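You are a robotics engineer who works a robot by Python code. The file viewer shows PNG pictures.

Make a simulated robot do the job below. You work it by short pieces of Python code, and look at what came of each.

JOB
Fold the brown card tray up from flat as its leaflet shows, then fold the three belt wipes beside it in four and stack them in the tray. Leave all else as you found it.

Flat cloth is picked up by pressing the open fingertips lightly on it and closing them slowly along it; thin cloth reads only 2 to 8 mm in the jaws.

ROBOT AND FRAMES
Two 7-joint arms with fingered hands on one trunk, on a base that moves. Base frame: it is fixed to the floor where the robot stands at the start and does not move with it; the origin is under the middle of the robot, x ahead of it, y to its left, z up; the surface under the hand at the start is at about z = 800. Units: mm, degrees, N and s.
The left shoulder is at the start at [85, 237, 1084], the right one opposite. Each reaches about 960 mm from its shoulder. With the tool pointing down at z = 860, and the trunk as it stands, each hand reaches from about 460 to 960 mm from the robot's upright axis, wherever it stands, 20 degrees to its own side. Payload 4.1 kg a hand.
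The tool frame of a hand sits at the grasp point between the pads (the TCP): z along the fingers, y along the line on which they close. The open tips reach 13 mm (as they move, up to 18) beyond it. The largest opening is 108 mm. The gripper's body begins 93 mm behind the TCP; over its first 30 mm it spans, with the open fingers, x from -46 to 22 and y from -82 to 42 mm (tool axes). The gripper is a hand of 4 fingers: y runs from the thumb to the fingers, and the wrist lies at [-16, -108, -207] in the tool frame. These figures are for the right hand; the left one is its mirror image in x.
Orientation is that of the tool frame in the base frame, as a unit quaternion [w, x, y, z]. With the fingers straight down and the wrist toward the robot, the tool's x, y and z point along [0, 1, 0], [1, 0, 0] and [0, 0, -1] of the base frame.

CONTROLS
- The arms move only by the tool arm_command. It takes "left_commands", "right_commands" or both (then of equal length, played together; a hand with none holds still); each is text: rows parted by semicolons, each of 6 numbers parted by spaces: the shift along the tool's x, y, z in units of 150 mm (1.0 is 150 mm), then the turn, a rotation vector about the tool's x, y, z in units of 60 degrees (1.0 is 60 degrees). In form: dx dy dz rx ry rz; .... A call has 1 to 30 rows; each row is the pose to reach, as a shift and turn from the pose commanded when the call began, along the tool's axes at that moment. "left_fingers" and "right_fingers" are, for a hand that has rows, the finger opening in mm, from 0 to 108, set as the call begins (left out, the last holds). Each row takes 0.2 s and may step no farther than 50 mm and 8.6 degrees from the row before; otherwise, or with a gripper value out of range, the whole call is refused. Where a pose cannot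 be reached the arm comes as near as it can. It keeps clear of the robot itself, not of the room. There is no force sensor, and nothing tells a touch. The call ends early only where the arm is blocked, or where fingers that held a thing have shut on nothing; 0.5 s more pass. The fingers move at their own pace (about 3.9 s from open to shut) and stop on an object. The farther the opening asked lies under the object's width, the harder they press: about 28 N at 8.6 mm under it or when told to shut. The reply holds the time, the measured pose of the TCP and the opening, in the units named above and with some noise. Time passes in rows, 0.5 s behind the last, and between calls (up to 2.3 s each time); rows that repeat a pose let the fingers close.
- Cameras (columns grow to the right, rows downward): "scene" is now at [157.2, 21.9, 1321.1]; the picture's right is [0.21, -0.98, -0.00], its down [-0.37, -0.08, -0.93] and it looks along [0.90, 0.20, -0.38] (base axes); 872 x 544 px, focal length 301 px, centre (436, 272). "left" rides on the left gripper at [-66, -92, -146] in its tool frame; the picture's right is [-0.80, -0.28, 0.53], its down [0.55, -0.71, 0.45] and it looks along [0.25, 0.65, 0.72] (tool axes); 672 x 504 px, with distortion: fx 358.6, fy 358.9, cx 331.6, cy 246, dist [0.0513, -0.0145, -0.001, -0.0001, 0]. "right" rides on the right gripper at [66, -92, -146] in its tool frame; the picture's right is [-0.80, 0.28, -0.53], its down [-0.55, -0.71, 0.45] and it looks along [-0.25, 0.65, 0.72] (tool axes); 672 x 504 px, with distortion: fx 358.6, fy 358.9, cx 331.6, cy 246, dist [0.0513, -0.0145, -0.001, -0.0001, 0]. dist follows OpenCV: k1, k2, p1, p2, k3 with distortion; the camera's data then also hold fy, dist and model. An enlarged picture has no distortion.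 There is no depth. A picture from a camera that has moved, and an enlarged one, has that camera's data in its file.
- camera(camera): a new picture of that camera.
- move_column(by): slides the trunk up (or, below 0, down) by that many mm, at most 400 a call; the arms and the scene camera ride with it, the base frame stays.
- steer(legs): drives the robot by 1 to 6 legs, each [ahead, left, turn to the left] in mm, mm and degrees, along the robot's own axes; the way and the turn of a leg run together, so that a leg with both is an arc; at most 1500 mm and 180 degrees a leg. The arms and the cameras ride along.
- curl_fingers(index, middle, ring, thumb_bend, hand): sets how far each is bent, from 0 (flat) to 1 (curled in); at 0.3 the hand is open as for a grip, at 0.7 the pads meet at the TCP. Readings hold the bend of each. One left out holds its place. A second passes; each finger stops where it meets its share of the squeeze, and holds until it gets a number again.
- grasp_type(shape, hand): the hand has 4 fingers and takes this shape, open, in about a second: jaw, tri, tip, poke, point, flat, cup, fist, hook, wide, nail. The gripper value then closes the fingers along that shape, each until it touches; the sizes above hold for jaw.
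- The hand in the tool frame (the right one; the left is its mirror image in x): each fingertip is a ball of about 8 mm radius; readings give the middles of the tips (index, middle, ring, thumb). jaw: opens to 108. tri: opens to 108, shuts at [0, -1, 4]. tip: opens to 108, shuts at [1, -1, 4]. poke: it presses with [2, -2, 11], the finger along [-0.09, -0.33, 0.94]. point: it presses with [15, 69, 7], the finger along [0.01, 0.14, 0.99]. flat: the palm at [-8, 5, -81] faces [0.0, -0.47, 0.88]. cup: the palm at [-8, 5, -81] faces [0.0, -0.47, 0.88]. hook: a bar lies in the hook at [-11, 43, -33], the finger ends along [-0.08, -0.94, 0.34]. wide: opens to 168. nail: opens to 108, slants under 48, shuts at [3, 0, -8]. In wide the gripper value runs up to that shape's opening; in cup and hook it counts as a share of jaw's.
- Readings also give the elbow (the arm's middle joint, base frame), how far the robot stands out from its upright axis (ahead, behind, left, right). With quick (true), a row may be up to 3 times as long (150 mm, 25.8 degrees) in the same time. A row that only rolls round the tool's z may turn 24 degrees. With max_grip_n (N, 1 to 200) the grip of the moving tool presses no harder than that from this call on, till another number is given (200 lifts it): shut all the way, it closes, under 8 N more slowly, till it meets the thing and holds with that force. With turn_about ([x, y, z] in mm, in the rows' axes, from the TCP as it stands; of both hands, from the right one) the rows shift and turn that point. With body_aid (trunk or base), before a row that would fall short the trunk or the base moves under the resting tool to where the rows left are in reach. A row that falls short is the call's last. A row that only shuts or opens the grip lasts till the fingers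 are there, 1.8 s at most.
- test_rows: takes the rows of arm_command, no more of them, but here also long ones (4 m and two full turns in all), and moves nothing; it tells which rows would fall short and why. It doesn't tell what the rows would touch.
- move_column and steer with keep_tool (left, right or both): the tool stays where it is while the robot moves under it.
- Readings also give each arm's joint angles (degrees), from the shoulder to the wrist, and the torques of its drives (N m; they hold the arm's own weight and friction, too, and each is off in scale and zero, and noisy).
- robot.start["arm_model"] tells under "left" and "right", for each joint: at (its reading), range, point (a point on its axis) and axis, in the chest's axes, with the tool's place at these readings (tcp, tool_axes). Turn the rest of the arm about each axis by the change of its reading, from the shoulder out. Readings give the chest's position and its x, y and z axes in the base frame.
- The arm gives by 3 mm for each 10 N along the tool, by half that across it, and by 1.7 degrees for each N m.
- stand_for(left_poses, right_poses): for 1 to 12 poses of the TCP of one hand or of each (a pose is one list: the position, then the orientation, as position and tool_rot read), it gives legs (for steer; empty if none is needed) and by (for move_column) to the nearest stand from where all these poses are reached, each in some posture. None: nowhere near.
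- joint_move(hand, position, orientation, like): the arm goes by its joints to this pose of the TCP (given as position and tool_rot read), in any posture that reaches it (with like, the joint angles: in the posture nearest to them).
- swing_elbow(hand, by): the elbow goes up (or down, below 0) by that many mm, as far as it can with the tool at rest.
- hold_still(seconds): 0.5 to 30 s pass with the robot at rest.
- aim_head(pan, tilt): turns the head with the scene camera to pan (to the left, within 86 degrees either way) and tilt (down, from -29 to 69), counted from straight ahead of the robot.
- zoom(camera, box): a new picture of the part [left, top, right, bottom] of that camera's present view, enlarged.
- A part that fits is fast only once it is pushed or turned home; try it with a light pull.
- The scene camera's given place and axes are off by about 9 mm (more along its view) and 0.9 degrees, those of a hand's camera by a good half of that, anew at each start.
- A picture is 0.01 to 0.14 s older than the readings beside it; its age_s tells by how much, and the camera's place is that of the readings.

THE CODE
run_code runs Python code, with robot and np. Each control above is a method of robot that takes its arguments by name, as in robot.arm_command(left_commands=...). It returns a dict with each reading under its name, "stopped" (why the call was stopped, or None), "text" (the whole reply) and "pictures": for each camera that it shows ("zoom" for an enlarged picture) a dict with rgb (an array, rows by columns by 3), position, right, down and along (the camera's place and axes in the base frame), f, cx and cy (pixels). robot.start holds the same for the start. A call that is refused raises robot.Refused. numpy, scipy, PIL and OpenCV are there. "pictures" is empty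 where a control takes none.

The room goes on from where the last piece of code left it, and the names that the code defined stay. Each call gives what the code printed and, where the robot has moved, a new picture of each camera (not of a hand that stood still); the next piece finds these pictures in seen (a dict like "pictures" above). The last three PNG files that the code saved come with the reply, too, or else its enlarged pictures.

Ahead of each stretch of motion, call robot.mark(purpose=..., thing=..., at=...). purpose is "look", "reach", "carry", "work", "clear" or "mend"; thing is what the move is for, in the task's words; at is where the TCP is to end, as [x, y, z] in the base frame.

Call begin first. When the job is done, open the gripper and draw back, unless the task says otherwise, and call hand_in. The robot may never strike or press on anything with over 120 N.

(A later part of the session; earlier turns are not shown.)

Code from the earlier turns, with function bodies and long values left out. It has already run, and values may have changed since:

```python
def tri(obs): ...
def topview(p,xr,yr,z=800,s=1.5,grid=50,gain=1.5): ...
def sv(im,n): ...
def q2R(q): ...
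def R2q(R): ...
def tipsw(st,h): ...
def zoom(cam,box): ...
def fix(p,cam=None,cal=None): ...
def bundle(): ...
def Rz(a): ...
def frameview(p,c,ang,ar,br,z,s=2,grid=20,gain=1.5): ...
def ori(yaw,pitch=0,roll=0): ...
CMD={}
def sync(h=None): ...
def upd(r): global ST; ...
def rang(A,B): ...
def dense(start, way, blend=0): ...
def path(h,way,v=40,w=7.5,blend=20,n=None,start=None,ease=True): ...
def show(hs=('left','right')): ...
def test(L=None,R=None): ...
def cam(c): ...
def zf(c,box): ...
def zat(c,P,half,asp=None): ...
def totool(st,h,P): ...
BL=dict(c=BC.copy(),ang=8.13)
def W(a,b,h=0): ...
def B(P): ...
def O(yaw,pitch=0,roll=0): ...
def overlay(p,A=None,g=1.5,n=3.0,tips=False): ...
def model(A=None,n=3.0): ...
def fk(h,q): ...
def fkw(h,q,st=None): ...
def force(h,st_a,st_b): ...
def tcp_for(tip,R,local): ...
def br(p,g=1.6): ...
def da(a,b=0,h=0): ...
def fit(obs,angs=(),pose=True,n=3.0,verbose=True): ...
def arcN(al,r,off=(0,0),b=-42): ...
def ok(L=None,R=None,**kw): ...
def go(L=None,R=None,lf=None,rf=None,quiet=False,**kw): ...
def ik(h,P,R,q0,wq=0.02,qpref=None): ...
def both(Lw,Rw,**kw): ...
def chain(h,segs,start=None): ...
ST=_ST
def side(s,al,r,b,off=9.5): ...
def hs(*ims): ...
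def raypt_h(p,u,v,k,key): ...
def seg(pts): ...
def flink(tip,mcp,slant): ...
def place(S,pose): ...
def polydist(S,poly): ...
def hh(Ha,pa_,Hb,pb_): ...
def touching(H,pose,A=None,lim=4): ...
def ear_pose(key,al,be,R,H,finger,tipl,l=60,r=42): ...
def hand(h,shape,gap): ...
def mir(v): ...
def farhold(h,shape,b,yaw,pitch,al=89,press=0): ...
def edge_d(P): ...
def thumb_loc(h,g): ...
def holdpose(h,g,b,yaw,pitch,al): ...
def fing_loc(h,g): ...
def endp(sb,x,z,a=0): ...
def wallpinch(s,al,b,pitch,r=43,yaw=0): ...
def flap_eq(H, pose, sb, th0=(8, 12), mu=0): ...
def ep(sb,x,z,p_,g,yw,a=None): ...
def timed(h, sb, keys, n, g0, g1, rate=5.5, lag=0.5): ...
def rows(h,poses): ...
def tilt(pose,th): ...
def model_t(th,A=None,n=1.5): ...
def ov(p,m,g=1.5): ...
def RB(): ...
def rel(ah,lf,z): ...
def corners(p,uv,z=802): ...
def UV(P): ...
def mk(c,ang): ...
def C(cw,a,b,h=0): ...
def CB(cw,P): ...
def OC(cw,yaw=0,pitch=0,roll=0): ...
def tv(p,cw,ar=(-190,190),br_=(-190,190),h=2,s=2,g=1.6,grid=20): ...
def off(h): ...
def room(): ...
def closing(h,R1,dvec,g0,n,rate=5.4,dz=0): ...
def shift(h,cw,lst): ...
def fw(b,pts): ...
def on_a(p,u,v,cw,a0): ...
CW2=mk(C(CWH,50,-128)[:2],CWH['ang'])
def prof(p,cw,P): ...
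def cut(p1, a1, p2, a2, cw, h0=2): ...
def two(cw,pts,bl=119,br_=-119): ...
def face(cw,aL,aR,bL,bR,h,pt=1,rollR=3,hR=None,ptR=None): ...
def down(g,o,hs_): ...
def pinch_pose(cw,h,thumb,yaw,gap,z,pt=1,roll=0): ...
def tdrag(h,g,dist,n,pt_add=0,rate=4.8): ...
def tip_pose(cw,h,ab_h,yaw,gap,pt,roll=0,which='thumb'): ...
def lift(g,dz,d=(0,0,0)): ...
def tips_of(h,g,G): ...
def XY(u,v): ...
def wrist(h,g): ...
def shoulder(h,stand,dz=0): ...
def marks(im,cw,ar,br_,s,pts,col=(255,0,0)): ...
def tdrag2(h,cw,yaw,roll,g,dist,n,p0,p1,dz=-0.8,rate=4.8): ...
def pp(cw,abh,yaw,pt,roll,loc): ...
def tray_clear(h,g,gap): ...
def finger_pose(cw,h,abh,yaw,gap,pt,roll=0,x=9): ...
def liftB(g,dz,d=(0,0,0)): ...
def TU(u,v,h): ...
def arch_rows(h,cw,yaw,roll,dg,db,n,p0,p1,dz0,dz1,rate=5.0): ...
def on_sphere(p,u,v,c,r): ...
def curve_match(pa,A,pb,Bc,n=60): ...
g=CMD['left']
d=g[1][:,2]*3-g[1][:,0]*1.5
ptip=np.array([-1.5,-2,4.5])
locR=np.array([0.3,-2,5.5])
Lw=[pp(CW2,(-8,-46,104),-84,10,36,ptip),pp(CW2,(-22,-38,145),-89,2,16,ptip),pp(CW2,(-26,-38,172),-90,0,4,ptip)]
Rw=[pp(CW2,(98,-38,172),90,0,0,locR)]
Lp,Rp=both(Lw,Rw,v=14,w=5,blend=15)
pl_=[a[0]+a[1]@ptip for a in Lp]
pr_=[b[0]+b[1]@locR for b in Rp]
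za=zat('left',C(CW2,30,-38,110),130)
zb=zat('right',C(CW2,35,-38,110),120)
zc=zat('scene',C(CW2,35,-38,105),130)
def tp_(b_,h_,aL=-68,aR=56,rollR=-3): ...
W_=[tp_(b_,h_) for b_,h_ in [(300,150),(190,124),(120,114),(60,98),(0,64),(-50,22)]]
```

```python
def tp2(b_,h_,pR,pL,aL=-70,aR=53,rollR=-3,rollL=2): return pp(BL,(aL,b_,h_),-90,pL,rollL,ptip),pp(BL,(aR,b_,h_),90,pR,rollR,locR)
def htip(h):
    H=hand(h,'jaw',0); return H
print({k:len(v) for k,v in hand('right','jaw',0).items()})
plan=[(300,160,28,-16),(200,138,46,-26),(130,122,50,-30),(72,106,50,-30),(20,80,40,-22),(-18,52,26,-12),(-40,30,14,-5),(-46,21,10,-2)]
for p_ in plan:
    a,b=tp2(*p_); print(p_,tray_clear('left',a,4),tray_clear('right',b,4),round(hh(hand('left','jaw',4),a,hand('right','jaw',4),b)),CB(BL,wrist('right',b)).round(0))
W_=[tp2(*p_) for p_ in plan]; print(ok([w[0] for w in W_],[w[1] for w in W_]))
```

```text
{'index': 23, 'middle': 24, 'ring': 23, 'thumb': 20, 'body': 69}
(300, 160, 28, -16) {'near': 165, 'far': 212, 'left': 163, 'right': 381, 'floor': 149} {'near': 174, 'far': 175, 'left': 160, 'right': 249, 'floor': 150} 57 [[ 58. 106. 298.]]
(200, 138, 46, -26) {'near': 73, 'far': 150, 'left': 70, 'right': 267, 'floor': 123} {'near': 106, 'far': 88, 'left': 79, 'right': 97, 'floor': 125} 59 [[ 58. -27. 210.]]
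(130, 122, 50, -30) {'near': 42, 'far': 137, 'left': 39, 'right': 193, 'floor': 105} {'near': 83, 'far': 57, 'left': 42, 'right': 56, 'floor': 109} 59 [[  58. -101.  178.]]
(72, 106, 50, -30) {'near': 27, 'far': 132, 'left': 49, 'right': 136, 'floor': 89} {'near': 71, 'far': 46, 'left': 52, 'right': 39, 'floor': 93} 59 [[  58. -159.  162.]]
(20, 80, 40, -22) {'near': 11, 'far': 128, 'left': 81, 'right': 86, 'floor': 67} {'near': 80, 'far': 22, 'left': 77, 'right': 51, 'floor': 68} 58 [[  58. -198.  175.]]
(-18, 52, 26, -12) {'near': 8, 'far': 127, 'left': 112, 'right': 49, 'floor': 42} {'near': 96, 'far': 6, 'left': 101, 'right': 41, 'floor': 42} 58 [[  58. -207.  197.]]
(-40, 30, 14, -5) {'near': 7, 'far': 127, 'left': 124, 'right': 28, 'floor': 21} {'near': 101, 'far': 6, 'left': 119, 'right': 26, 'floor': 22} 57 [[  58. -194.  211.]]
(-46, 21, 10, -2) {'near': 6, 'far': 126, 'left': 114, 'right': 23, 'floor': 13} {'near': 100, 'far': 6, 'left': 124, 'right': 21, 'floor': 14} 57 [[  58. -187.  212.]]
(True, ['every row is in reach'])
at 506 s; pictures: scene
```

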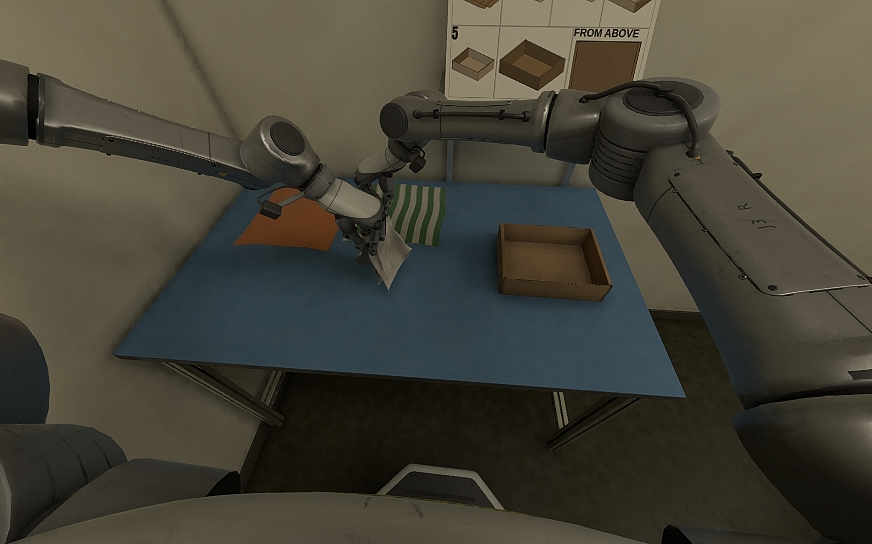

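```python
Lp,Rp=both([w[0] for w in W_[:4]],[w[1] for w in W_[:4]],v=26,w=5,blend=25)
robot.mark(purpose='carry',thing='white belt wipe',at=W_[-1][1][0].round().tolist())
go(L=Lp,R=Rp); room()
pl=cam('left'); pr=cam('right'); za=zat('left',W(-10,90,60),130); zb=zat('right',W(-10,80,60),120); zc=zat('scene',W(-10,90,60),140)
sv(hs(br(za,1.6),br(zb,1.5)),'a.png'); sv(br(zc,1.7),'b.png')
```

```text
TEXT: ["left joints allow a turn about the tool's z of: [20.0, -20.0]", "right joints allow a turn about the tool's z of: [100.0, 0.0]"]
left pos [620.5 -69.6 908.7] err [ 0.3 -1.  -0.2] aerr 0.3 gap 0.0 q [106.0, 1.7, -124.0, 46.8, -35.8, 55.3, 135.0] elb [416.0, 150.0, 1276.0]
   tips [[-1.8, 4.3, 4.7], [9.2, -2.8, -62.4], [26.7, -4.3, -70.6], [-0.7, -9.2, 5.2]] tq [23.54, 9.81, 5.52, -5.01, 1.3, 0.06, 0.0]
right pos [739.8 -49.2 911.9] err [-0.4 -0.7  0.8] aerr 0.1 gap 0.0 q [54.9, 34.8, -30.9, 41.0, 138.9, -82.7, -94.2] elb [451.0, -323.0, 1065.0]
   tips [[9.1, 4.6, 4.9], [-10.9, 3.8, 6.5], [-27.8, 1.0, -0.2], [1.4, -8.5, 5.3]] tq [24.55, 8.97, 7.32, 3.59, 1.19, 0.04, 0.19]
elbows [[87.0, 554.0], [39.0, 82.0]] 1276.0 1065.0 stands out [780.0, 290.0, 320.0, 470.0]
at 511 s; pictures: scene, right, left, a.png, b.png
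```

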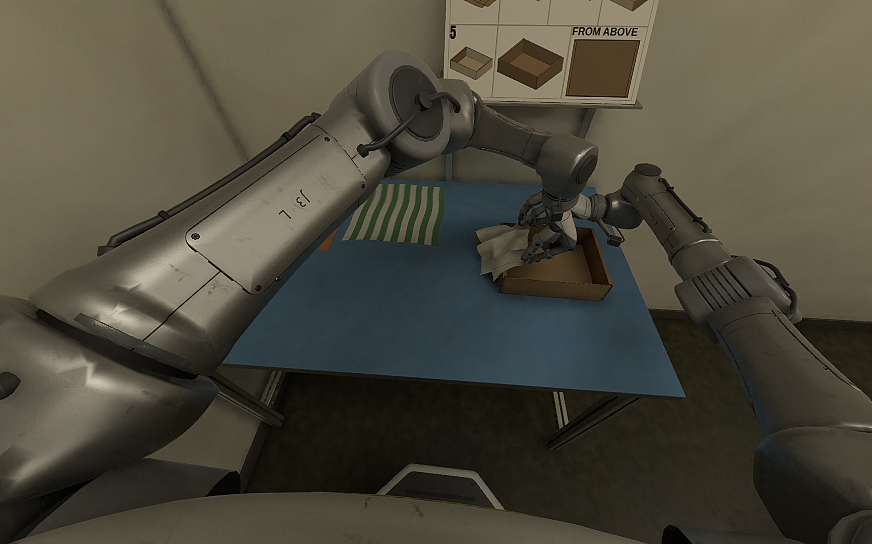

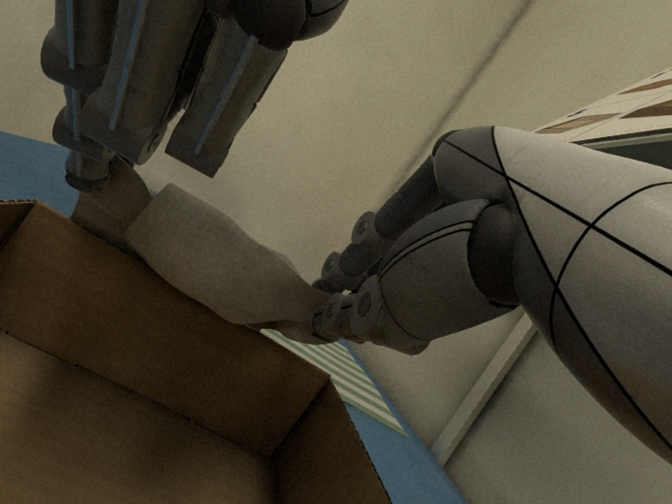

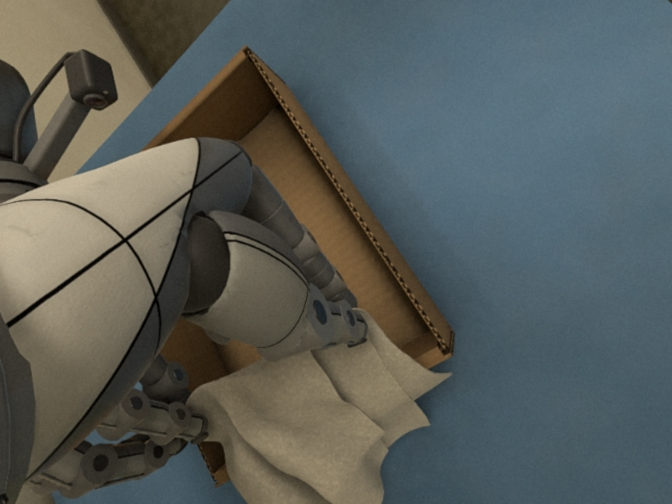

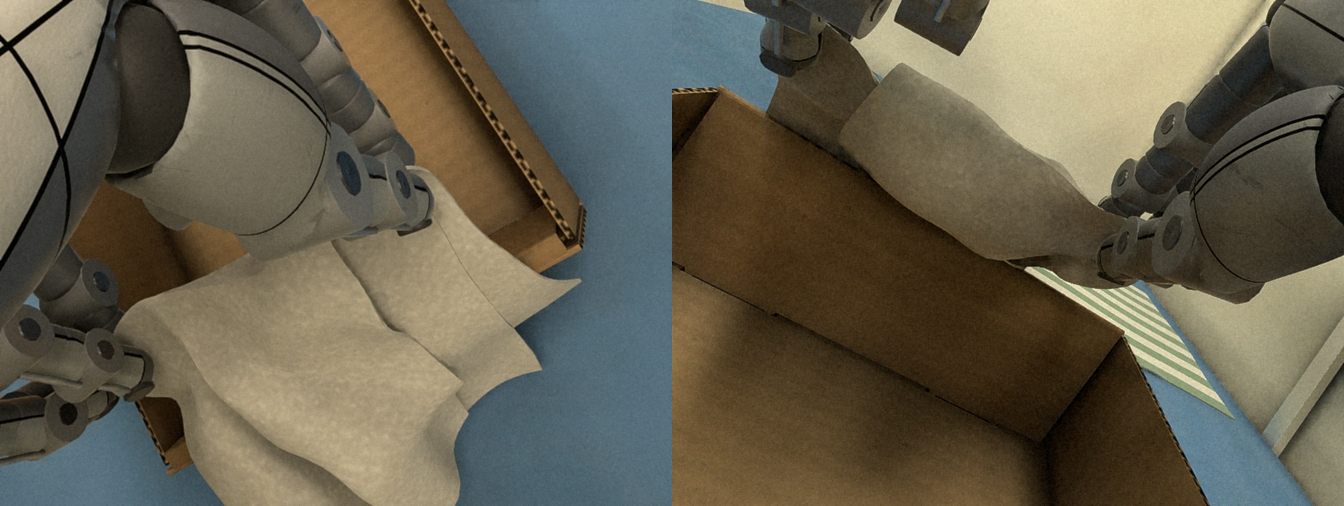

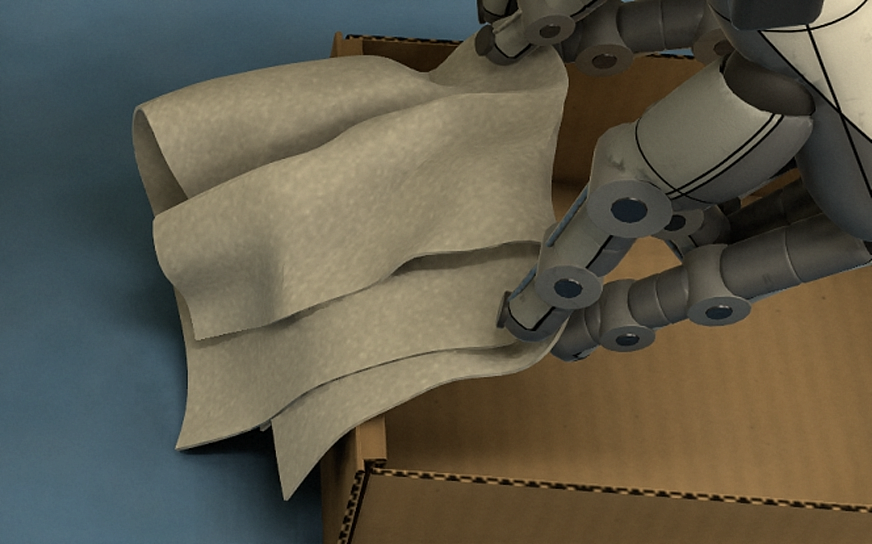

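```python
import inspect
robot.mark(purpose='carry',thing='white belt wipe',at=[float(x) for x in W_[-1][1][0].round()])
L,R=both([w[0] for w in W_[4:]],[w[1] for w in W_[4:]],v=16)
print(len(L))
r=go(L,R)
print(ST['left_opening'] if 'left_opening' in ST else [k for k in ST.keys()])
```

```text
11
TEXT: ["left joints allow a turn about the tool's z of: [10.0, -30.0]", "right joints allow a turn about the tool's z of: [40.0, -10.0]"]
left pos [ 639.  -184.   824.9] err [ 0.5 -0.7 -0.6] aerr 0.3 gap 0.0 q [84.8, -4.3, -105.8, 32.9, -38.1, 39.8, 119.8] elb [407.0, 148.0, 1140.0]
   tips [[-1.8, 4.3, 4.7], [9.2, -2.8, -62.4], [26.7, -4.3, -70.6], [-0.7, -9.2, 5.2]] tq [23.25, 5.57, 6.07, -1.62, 1.35, -0.06, 0.09]
right pos [ 757.5 -160.9  828.4] err [-0.6  0.2  1.6] aerr 0.4 gap 0.0 q [58.6, 43.4, -50.2, 51.4, 116.8, -73.8, -85.9] elb [453.0, -361.0, 1102.0]
   tips [[9.1, 4.6, 4.9], [-10.9, 3.8, 6.5], [-27.8, 1.0, -0.2], [1.4, -8.5, 5.3]] tq [23.64, 10.1, 7.95, 2.07, -0.29, 0.1, 0.16]
['stopped', 'text', 'time', 'left_position', 'left_tool_rot', 'left_finger_gap', 'left_shape', 'left_bend', 'left_fingertips', 'left_joint angles', 'left_joint torques', 'left_elbow', 'right_position', 'right_tool_rot', 'right_finger_gap', 'right_shape', 'right_bend', 'right_fingertips', 'right_joint angles', 'right_joint torques', 'right_elbow', "left joints allow a turn about the tool's z of", "right joints allow a turn about the tool's z of", 'trunk travel left (down, up)', 'robot x, y, heading', 'stands out', 'chest position', 'chest axes', 'head pan, tilt', 'pictures']
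at 514 s; pictures: scene, right, left
```

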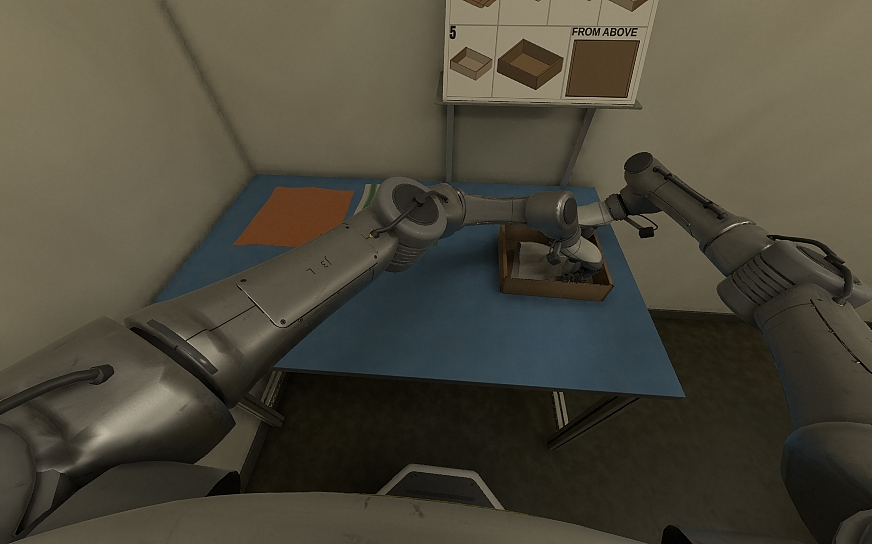

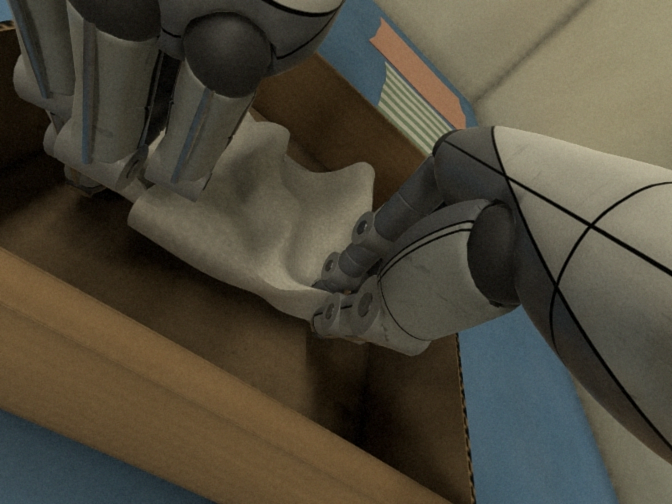

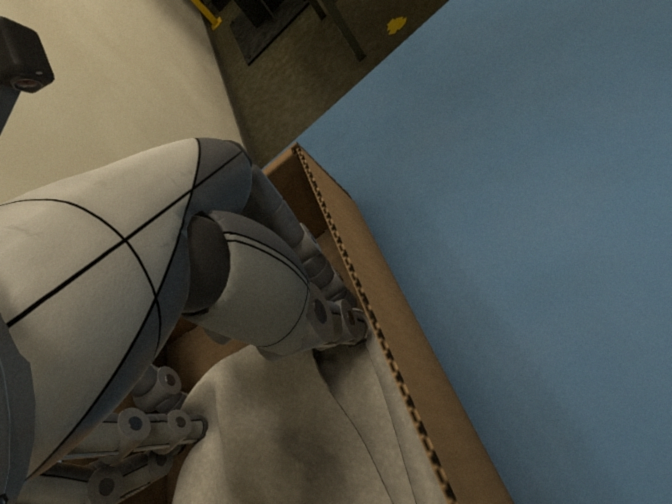

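```python
a=zat('scene',C(BL,0,20,20),70)
b=zat('right',C(BL,0,60,20),170)
sv(br(a),'a.png') if False else None
```

```text
at 514 s; pictures: 1396_zoom.png, 1398_zoom.png
```

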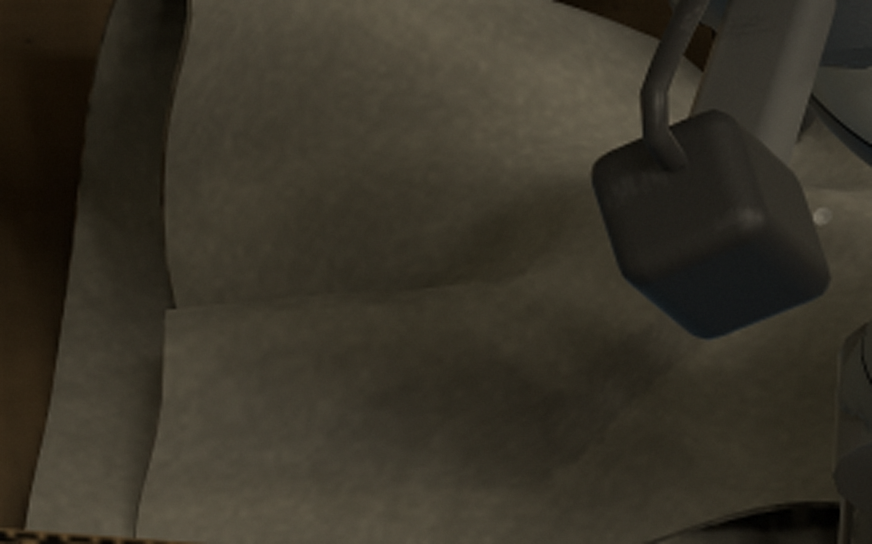

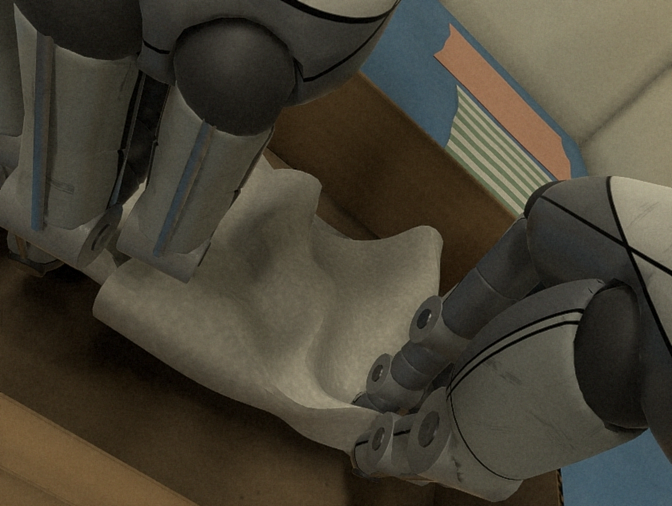

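```python
a=zat('scene',C(BL,0,20,20),160)
sv(br(a),'a.png')
sv(tv(a,BL,(-130,130),(-140,140),h=10,s=3),'b.png')
print(CB(BL,tipsw('left',ST)).round(), CB(BL,tipsw('right',ST)).round()) if True else None
```

```text
Traceback (most recent call last):
  File "code247", line 4, in <module>
    print(CB(BL,tipsw('left',ST)).round(), CB(BL,tipsw('right',ST)).round()) if True else None
                ~~~~~^^^^^^^^^^^
  File "code7", line 6, in tipsw
    def tipsw(st,h): return np.array(st[h+'_position'])+np.array(st[h+'_fingertips'])@q2R(st[h+'_tool_rot']).T
                                        ~^~~~~~~~~~~~
TypeError: unsupported operand type(s) for +: 'dict' and 'str'
at 514 s; pictures: a.png, b.png
```

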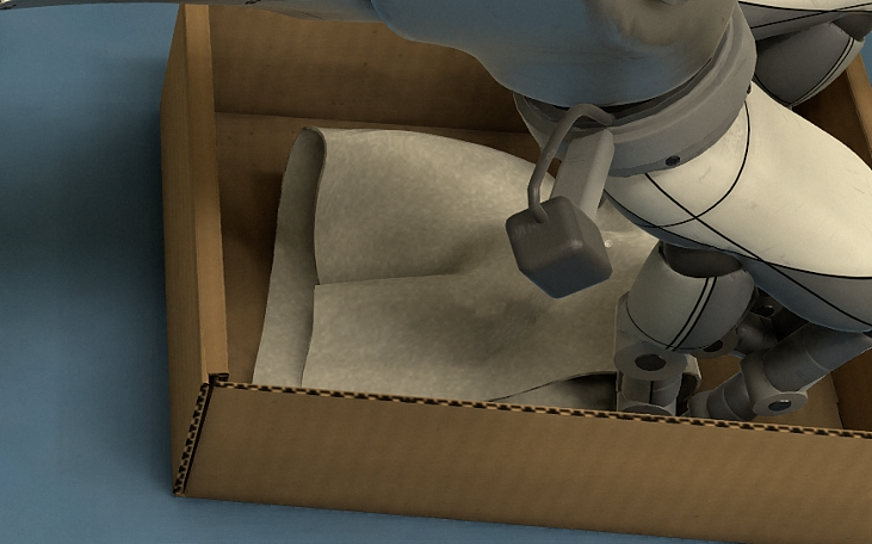

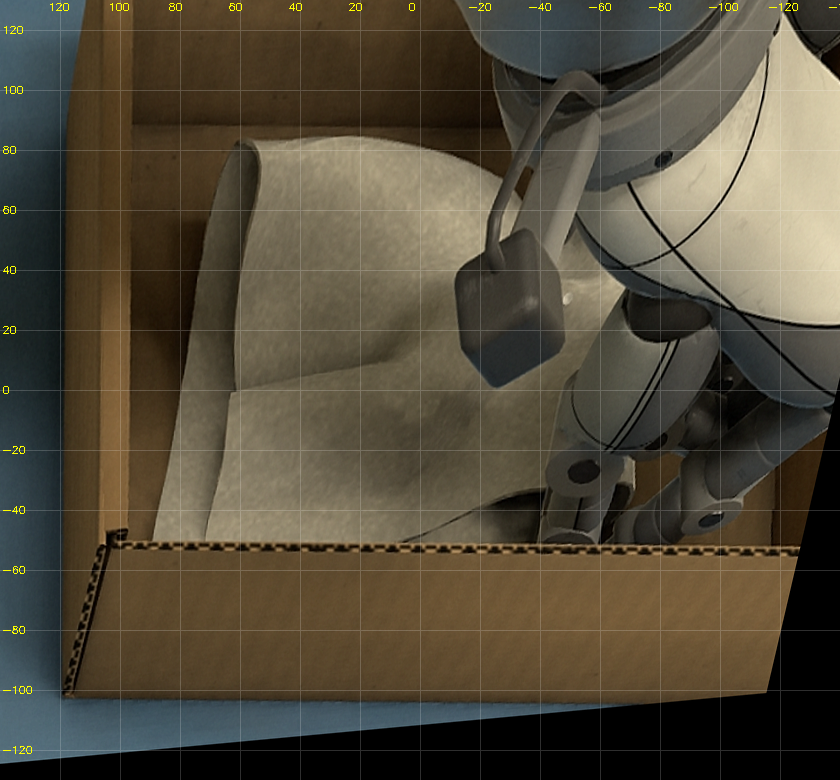

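```python
print(CB(BL,tipsw(ST,'left')).round(), CB(BL,tipsw(ST,'right')).round()); print(ptip,locR); room()
print(ST['trunk travel left (down, up)'],ST['chest position'],ST['robot x, y, heading'])
```

```text
[[-70. -53.  20.]
 [-61. -49.  88.]
 [-44. -47.  97.]
 [-69. -39.  20.]] [[ 44. -39.  24.]
 [ 64. -40.  23.]
 [ 80. -44.  30.]
 [ 51. -52.  22.]]
[-1.5 -2.   4.5] [ 0.3 -2.   5.5]
elbows [[77.0, 554.0], [34.0, 45.0]] 1140.0 1102.0 stands out [780.0, 290.0, 320.0, 500.0]
[-715.0, 225.0] [-3.3, -3.2, 1208.5] [-13.3, -2.6, 8.7]
at 514 s; pictures: none, as the robot has not moved
```

```python
gL,gR=CMD['left'],CMD['right']
Lw=[liftB(gL,4),liftB(gL,40),(C(BL,-75,-30,125),O(-80,0,0)),(C(BL,-110,150,175),O(-40,0,0)),(TU(230,640,180),O(0,5,0))]
Rw=[liftB(gR,4),liftB(gR,40),(C(BL,55,-48,125),O(88,8,0)),(C(BL,50,-60,150),O(80,8,0)),(C(BL,30,-70,160),O(65,8,0))]
L1,R1=both(Lw[:1],Rw[:1],v=2)
L1=[liftB(gL,z) for z in (0.5,1.5,3,5,10)];R1=[liftB(gR,z) for z in (0.5,1.5,3,5,10)]
L2=path('left',Lw[1:],start=L1[-1],v=36);R2=path('right',Rw[1:],start=R1[-1],n=len(L2),v=36)
print(len(L2),len(R2),ok(L1+L2,R1+R2))
print([round(hh(hand('left','jaw',34),a,hand('right','jaw',34),b)) for a,b in zip(L1+L2,R1+R2)])
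print([min(tray_clear('left',a,34).values()) for a in L1+L2]);print([min(tray_clear('right',a,34).values()) for a in R1+R2])
```

```text
16 16 (True, ['every row is in reach'])
[57, 57, 57, 57, 57, 57, 57, 60, 63, 76, 97, 127, 159, 187, 217, 250, 285, 322, 360, 399, 417]
[6, 6, 6, 7, 7, 8, 17, 46, 57, 66, 75, 85, 93, 100, 116, 140, 165, 165, 166, 166, 166]
[6, 6, 6, 6, 6, 6, 6, 9, 18, 29, 41, 53, 62, 67, 72, 75, 76, 77, 79, 80, 81]
at 514 s; pictures: scene
```

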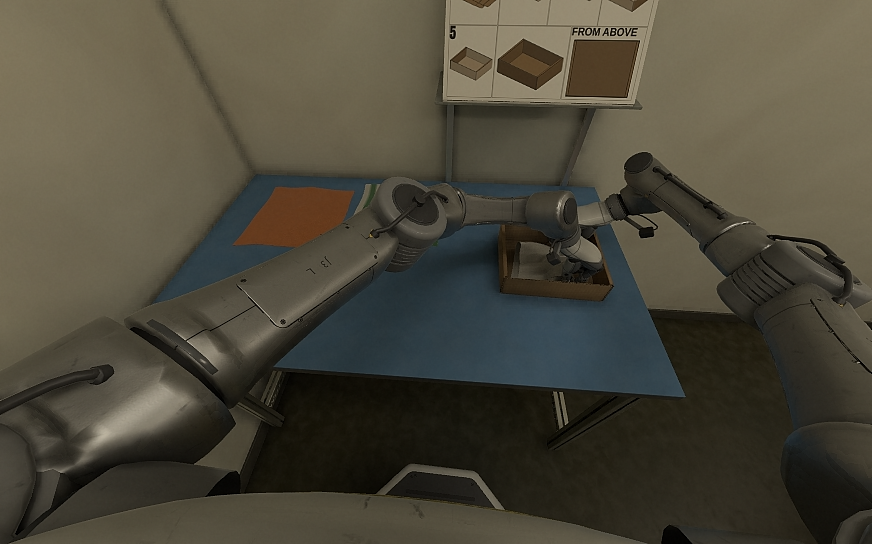

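```python
robot.mark(purpose='clear',thing='white belt wipe',at=[float(x) for x in R2[-1][0].round()])
r=go(L1+L2[:3],R1+R2[:3],lf=34,rf=34)
```

```text
TEXT: ["left joints allow a turn about the tool's z of: [40.0, -20.0]", "right joints allow a turn about the tool's z of: [50.0, -20.0]"]
left pos [ 627.6 -163.5  921.5] err [-0.7 -0.6 -0.4] aerr 0.3 gap 34.7 q [97.9, 8.9, -108.7, 57.5, -39.2, 29.6, 142.0] elb [428.0, 207.0, 1247.0]
   tips [[0.5, 25.6, 3.5], [9.1, -4.1, -51.3], [27.4, -7.8, -60.2], [1.2, -24.6, 3.2]] tq [24.03, 8.61, 8.82, -2.87, 1.37, -0.34, 0.04]
right pos [ 758.4 -162.   870.8] err [-0.  -0.6  0.6] aerr 0.2 gap 34.5 q [59.9, 46.8, -49.5, 57.3, 116.8, -74.6, -80.2] elb [451.0, -378.0, 1121.0]
   tips [[9.0, 25.8, 4.8], [-10.0, 25.3, 4.1], [-28.5, 25.8, -0.4], [-2.1, -25.4, 2.2]] tq [23.54, 11.3, 9.13, 2.5, 0.13, 0.14, 0.32]
at 517 s; pictures: scene, right, left
```

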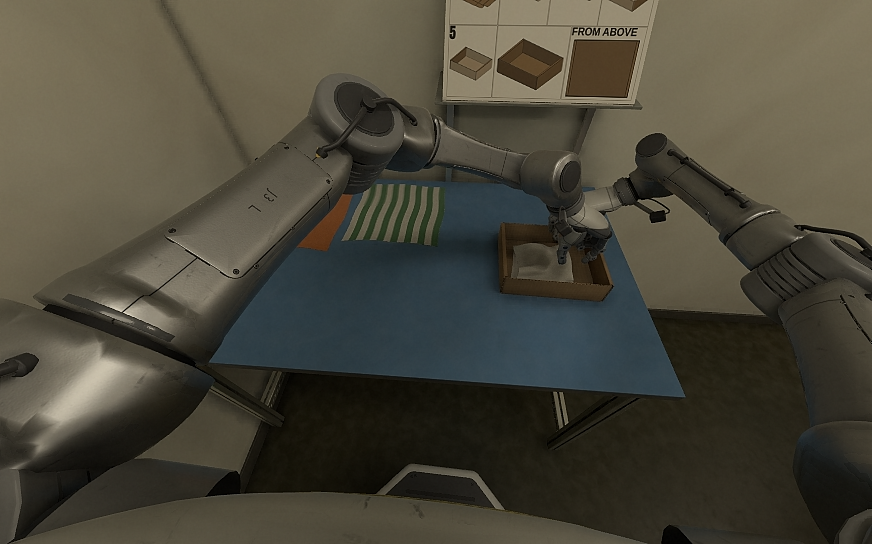

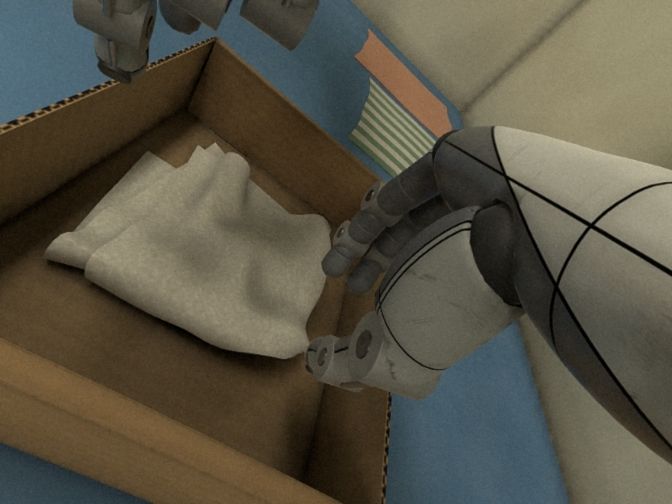

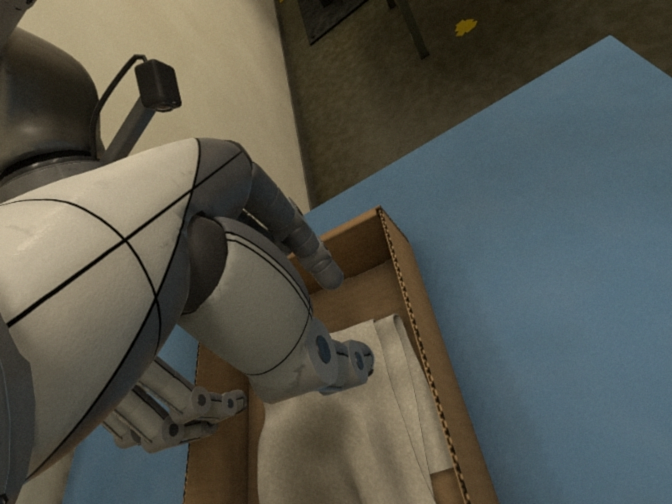

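```python
pr=zat('right',C(BL,0,20,10),150); pl=zat('left',C(BL,-20,20,10),150); ps=zat('scene',C(BL,0,10,10),130)
sv(hs(br(pr,1.8),br(pl,1.5)),'a.png')
sv(hs(tv(pr,BL,(-110,110),(-120,120),h=10,s=3,g=1.9),tv(pl,BL,(-110,110),(-120,120),h=8,s=3)),'b.png')
sv(br(ps),'c.png')
```

```text
at 517 s; pictures: a.png, b.png, c.png
```

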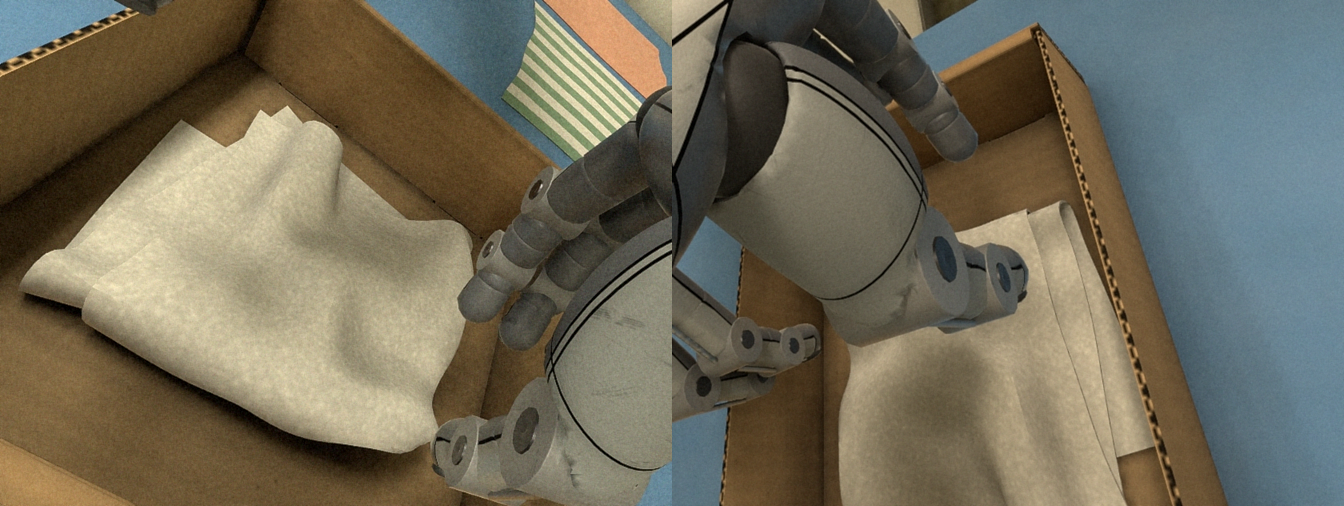

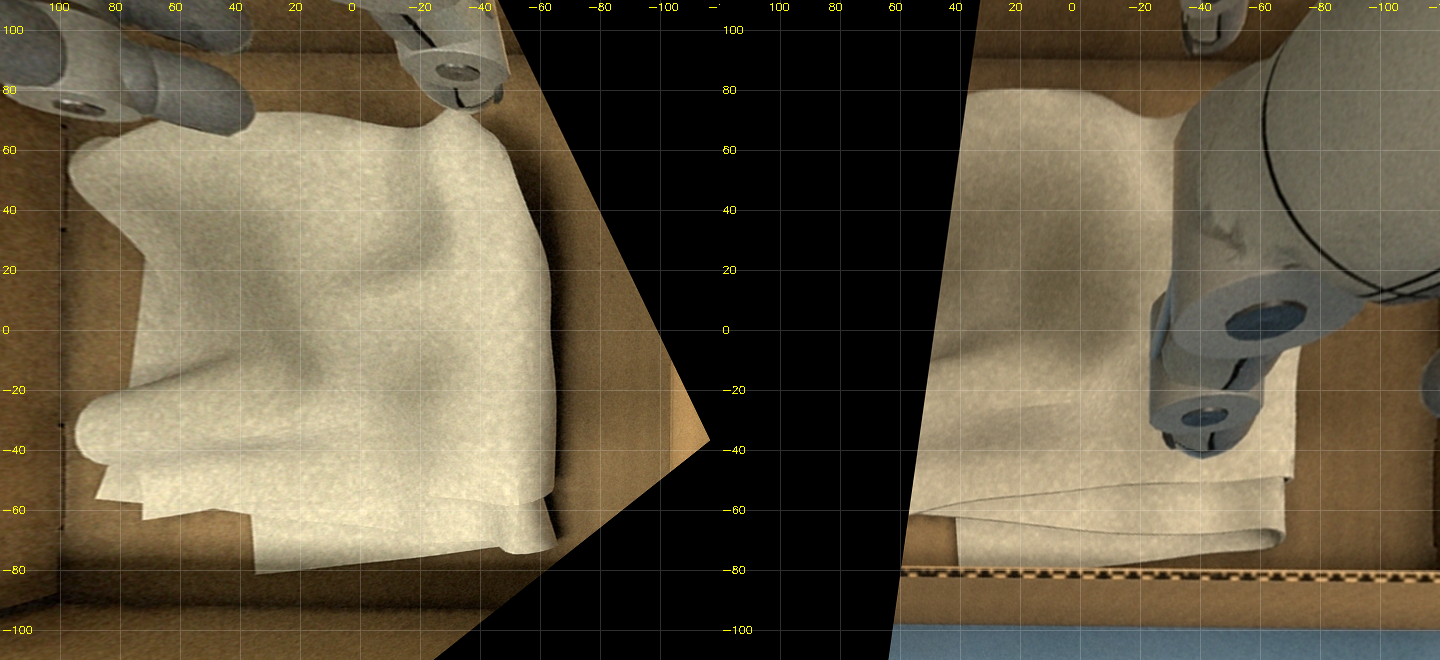

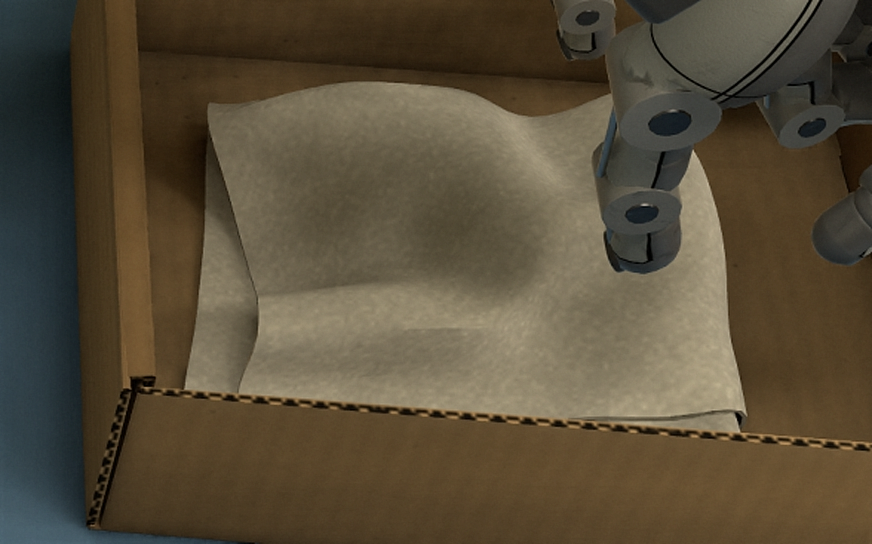

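```python
lidx=np.array(ST['left_fingertips'][0]); lth=np.array(ST['left_fingertips'][3]); rth=np.array(ST['right_fingertips'][3])
for pt in (-10,10):
    g=pp(BL,(-60,-22,11),-90,pt,2,lidx); print('L',pt,CB(BL,g[0]+np.array(ST['left_fingertips'])@g[1].T).round().tolist(),tray_clear('left',g,34),tray_clear('left',liftB(g,0,(0,-36,0)),34))
for pt in (-12,12):
    g=pp(BL,(50,-18,12),90,pt,-3,rth); print('R',pt,CB(BL,g[0]+np.array(ST['right_fingertips'])@g[1].T).round().tolist(),tray_clear('right',g,34),tray_clear('right',liftB(g,0,(0,-36,0)),34))
```

```text
L -10 [[-60.0, -22.0, 11.0], [-53.0, -2.0, 70.0], [-35.0, -0.0, 80.0], [-59.0, 27.0, 20.0]] {'near': 13, 'far': 118, 'left': 76, 'right': 60, 'floor': 2} {'near': 13, 'far': 118, 'left': 112, 'right': 24, 'floor': 2}
L 10 [[-60.0, -22.0, 11.0], [-53.0, 17.0, 60.0], [-35.0, 22.0, 69.0], [-59.0, 27.0, 3.0]] {'near': 13, 'far': 118, 'left': 44, 'right': 69, 'floor': -6} {'near': 13, 'far': 118, 'left': 60, 'right': 33, 'floor': -6}
R -12 [[39.0, 31.0, -2.0], [58.0, 31.0, 0.0], [76.0, 33.0, 5.0], [50.0, -18.0, 12.0]] {'near': 104, 'far': 10, 'left': 47, 'right': 87, 'floor': -9} {'near': 104, 'far': 10, 'left': 83, 'right': 51, 'floor': -9}
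R 12 [[39.0, 33.0, 20.0], [58.0, 32.0, 21.0], [76.0, 31.0, 27.0], [50.0, -18.0, 12.0]] {'near': 79, 'far': 11, 'left': 60, 'right': 52, 'floor': 3} {'near': 84, 'far': 11, 'left': 96, 'right': 25, 'floor': 3}
at 517 s; pictures: none, as the robot has not moved
```

```python
gl=pp(BL,(-60,-22,11),-90,-10,2,lidx); gr=pp(BL,(50,-18,12),90,12,-3,rth)
robot.mark(purpose='reach',thing='white belt wipe',at=[float(x) for x in gr[0].round()])
L,R=both([liftB(gl,60),liftB(gl,14)],[liftB(gr,30),liftB(gr,16)],v=28)
print([round(hh(hand('left','jaw',34),a,hand('right','jaw',34),b)) for a,b in zip(L,R)],[min(tray_clear('left',a,34).values()) for a in L])
r=go(L,R)
ref=dict(ST)
print(CB(BL,tipsw(ST,'left')).round(1).tolist(), CB(BL,tipsw(ST,'right')).round(1).tolist())
```

```text
[56, 49, 46, 44, 43] [36, 21, 16, 15, 14]
TEXT: ["left joints allow a turn about the tool's z of: [10.0, -30.0]", "right joints allow a turn about the tool's z of: [40.0, -20.0]"]
left pos [ 637.8 -132.7  832.2] err [-0.6 -0.8 -0.7] aerr 0.2 gap 34.7 q [89.9, 0.5, -111.9, 40.1, -39.1, 41.8, 125.7] elb [419.0, 171.0, 1177.0]
   tips [[0.5, 25.6, 3.5], [9.1, -4.1, -51.3], [27.4, -7.8, -60.2], [1.2, -24.6, 3.2]] tq [25.16, 7.79, 6.26, -2.31, 1.25, -0.28, 0.16]
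right pos [ 744.  -111.2  836.6] err [-0.9 -0.1  1.3] aerr 0.1 gap 34.5 q [57.8, 43.5, -51.0, 60.0, 116.7, -68.7, -79.1] elb [450.0, -364.0, 1098.0]
   tips [[9.0, 25.8, 4.8], [-10.0, 25.3, 4.1], [-28.5, 25.8, -0.4], [-2.1, -25.4, 2.2]] tq [23.48, 10.2, 9.06, 2.11, -0.12, 0.16, 0.34]
[[-60.7, -22.6, 24.3], [-54.2, -3.0, 83.7], [-36.3, -1.0, 93.8], [-60.1, 26.7, 33.4]] [[38.1, 32.8, 36.8], [57.1, 32.0, 38.4], [75.3, 31.4, 43.9], [49.1, -17.9, 29.2]]
at 518 s; pictures: scene, right, left
```

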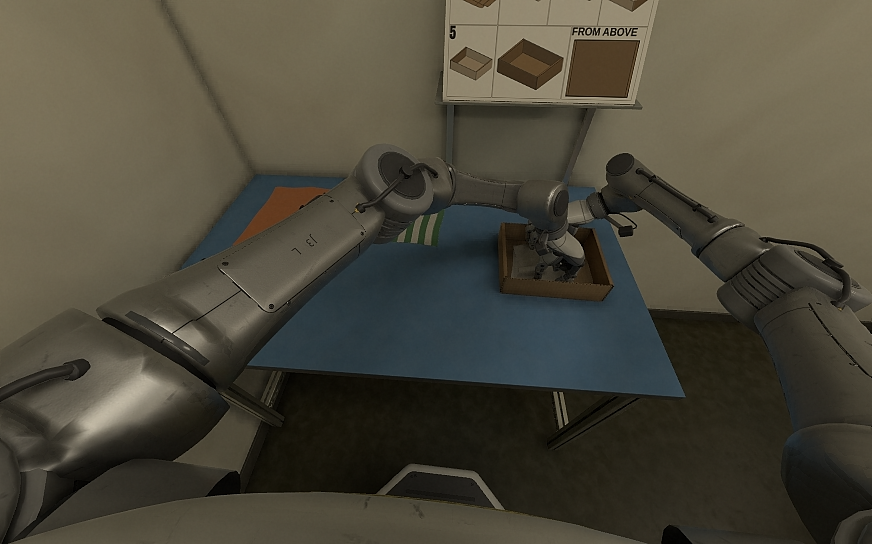

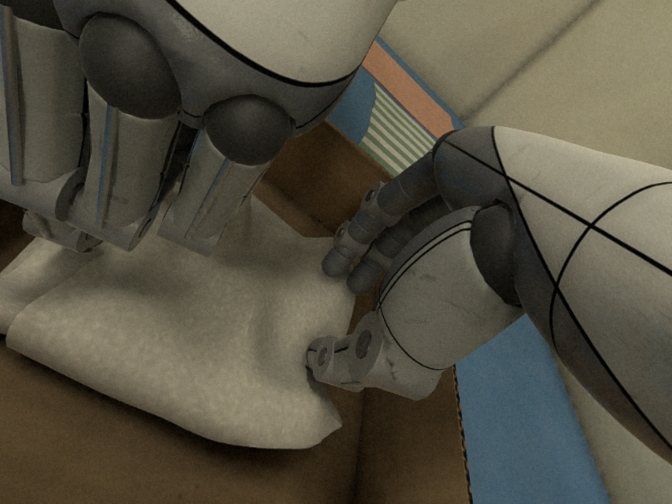

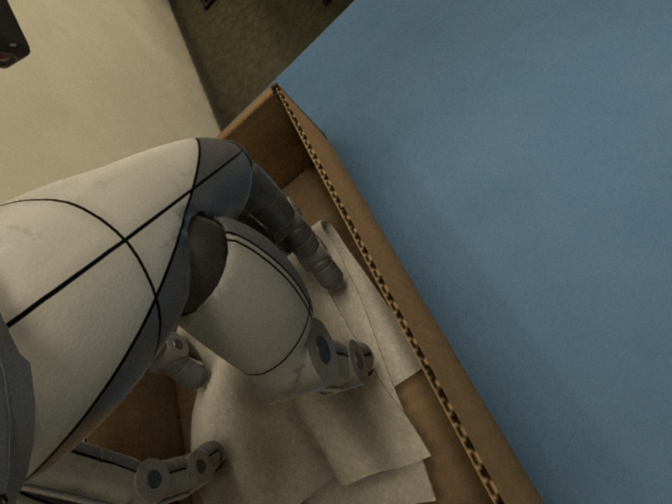

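```python
pl=zat('left',C(BL,-60,10,8),90); pl0=cam('left') 
im=tv(pl,BL,(-100,0),(-80,100),h=8,s=5); marks(im,BL,(-100,0),(-80,100),5,[tipsw(ST,'left')[0],tipsw(ST,'left')[3]])
sv(hs(im,br(pl)),'a.png')
sv(tv(pl0,BL,(-110,110),(-120,120),h=6,s=3),'b.png')
```

```text
at 518 s; pictures: a.png, b.png
```

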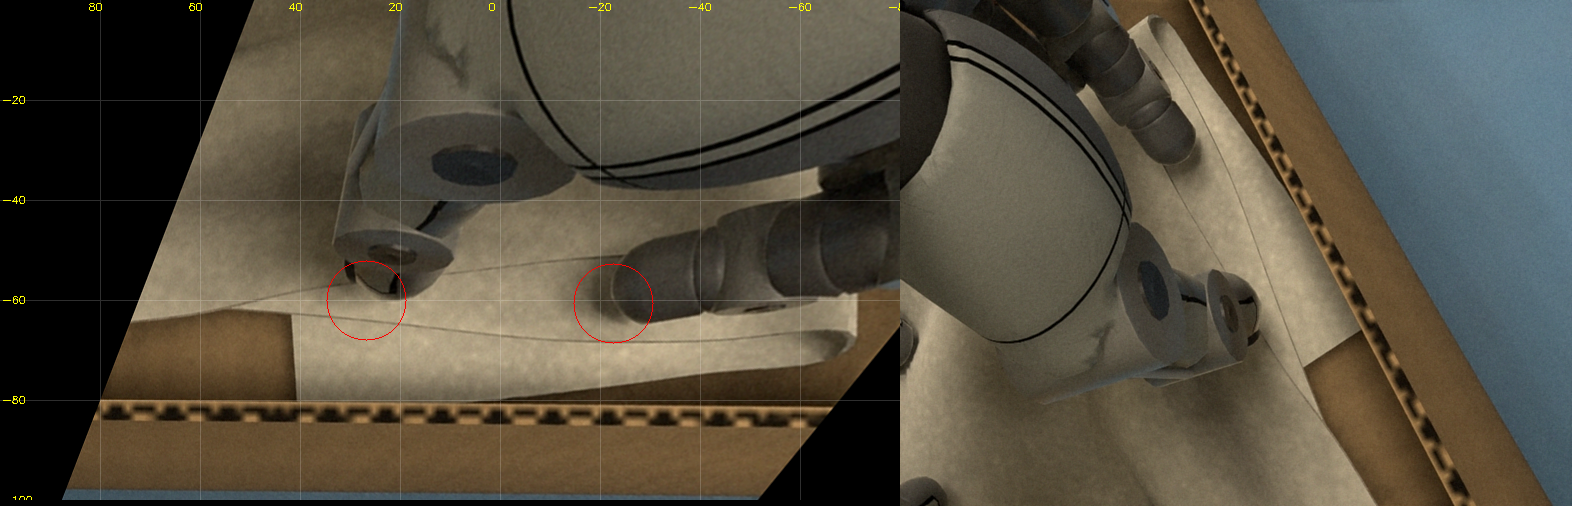

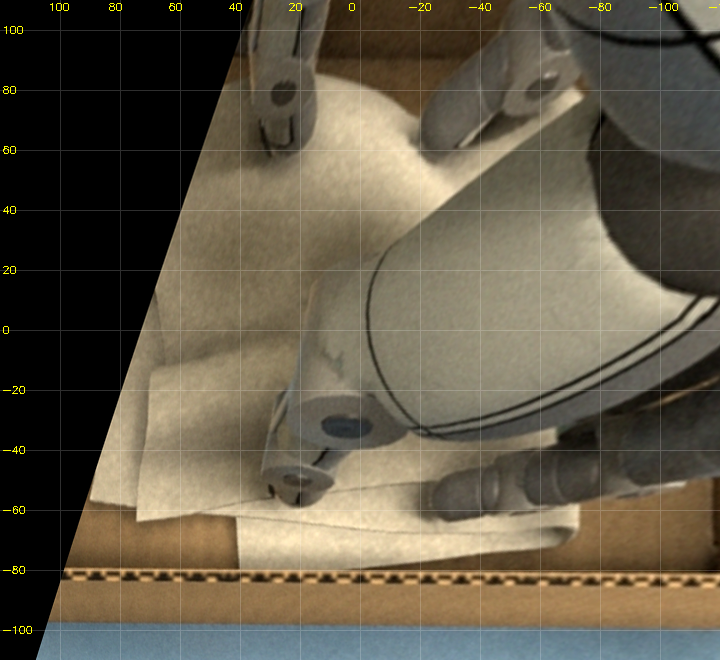

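```python
robot.mark(purpose='work',thing='white belt wipe',at=[float(x) for x in liftB(gr,0,(0,-25,0))[0].round()])
r=go([liftB(gl,z) for z in (8,3,1,0.4)],[liftB(gr,z) for z in (9,3,0,-1.2)],quiet=True)
print(force('left',ref,ST),force('right',ref,ST),off('left').round(1),off('right').round(1))
print(CB(BL,tipsw(ST,'left')).round(1).tolist(), CB(BL,tipsw(ST,'right')).round(1).tolist())
```

```text
TEXT: ["left joints allow a turn about the tool's z of: [10.0, -30.0]", "right joints allow a turn about the tool's z of: [40.0, -20.0]"]
[ 0.2 -1.   4.7] [ 0.2 -1.1  4.7] [-0.5 -0.9  2.5] [-0.8 -0.2  4.1]
[[-60.5, -22.8, 14.0], [-54.2, -3.0, 73.4], [-36.3, -0.9, 83.5], [-60.1, 26.6, 22.9]] [[38.2, 32.7, 22.4], [57.2, 31.9, 24.0], [75.4, 31.2, 29.5], [49.1, -17.2, 14.4]]
at 519 s; pictures: scene, right, left
```

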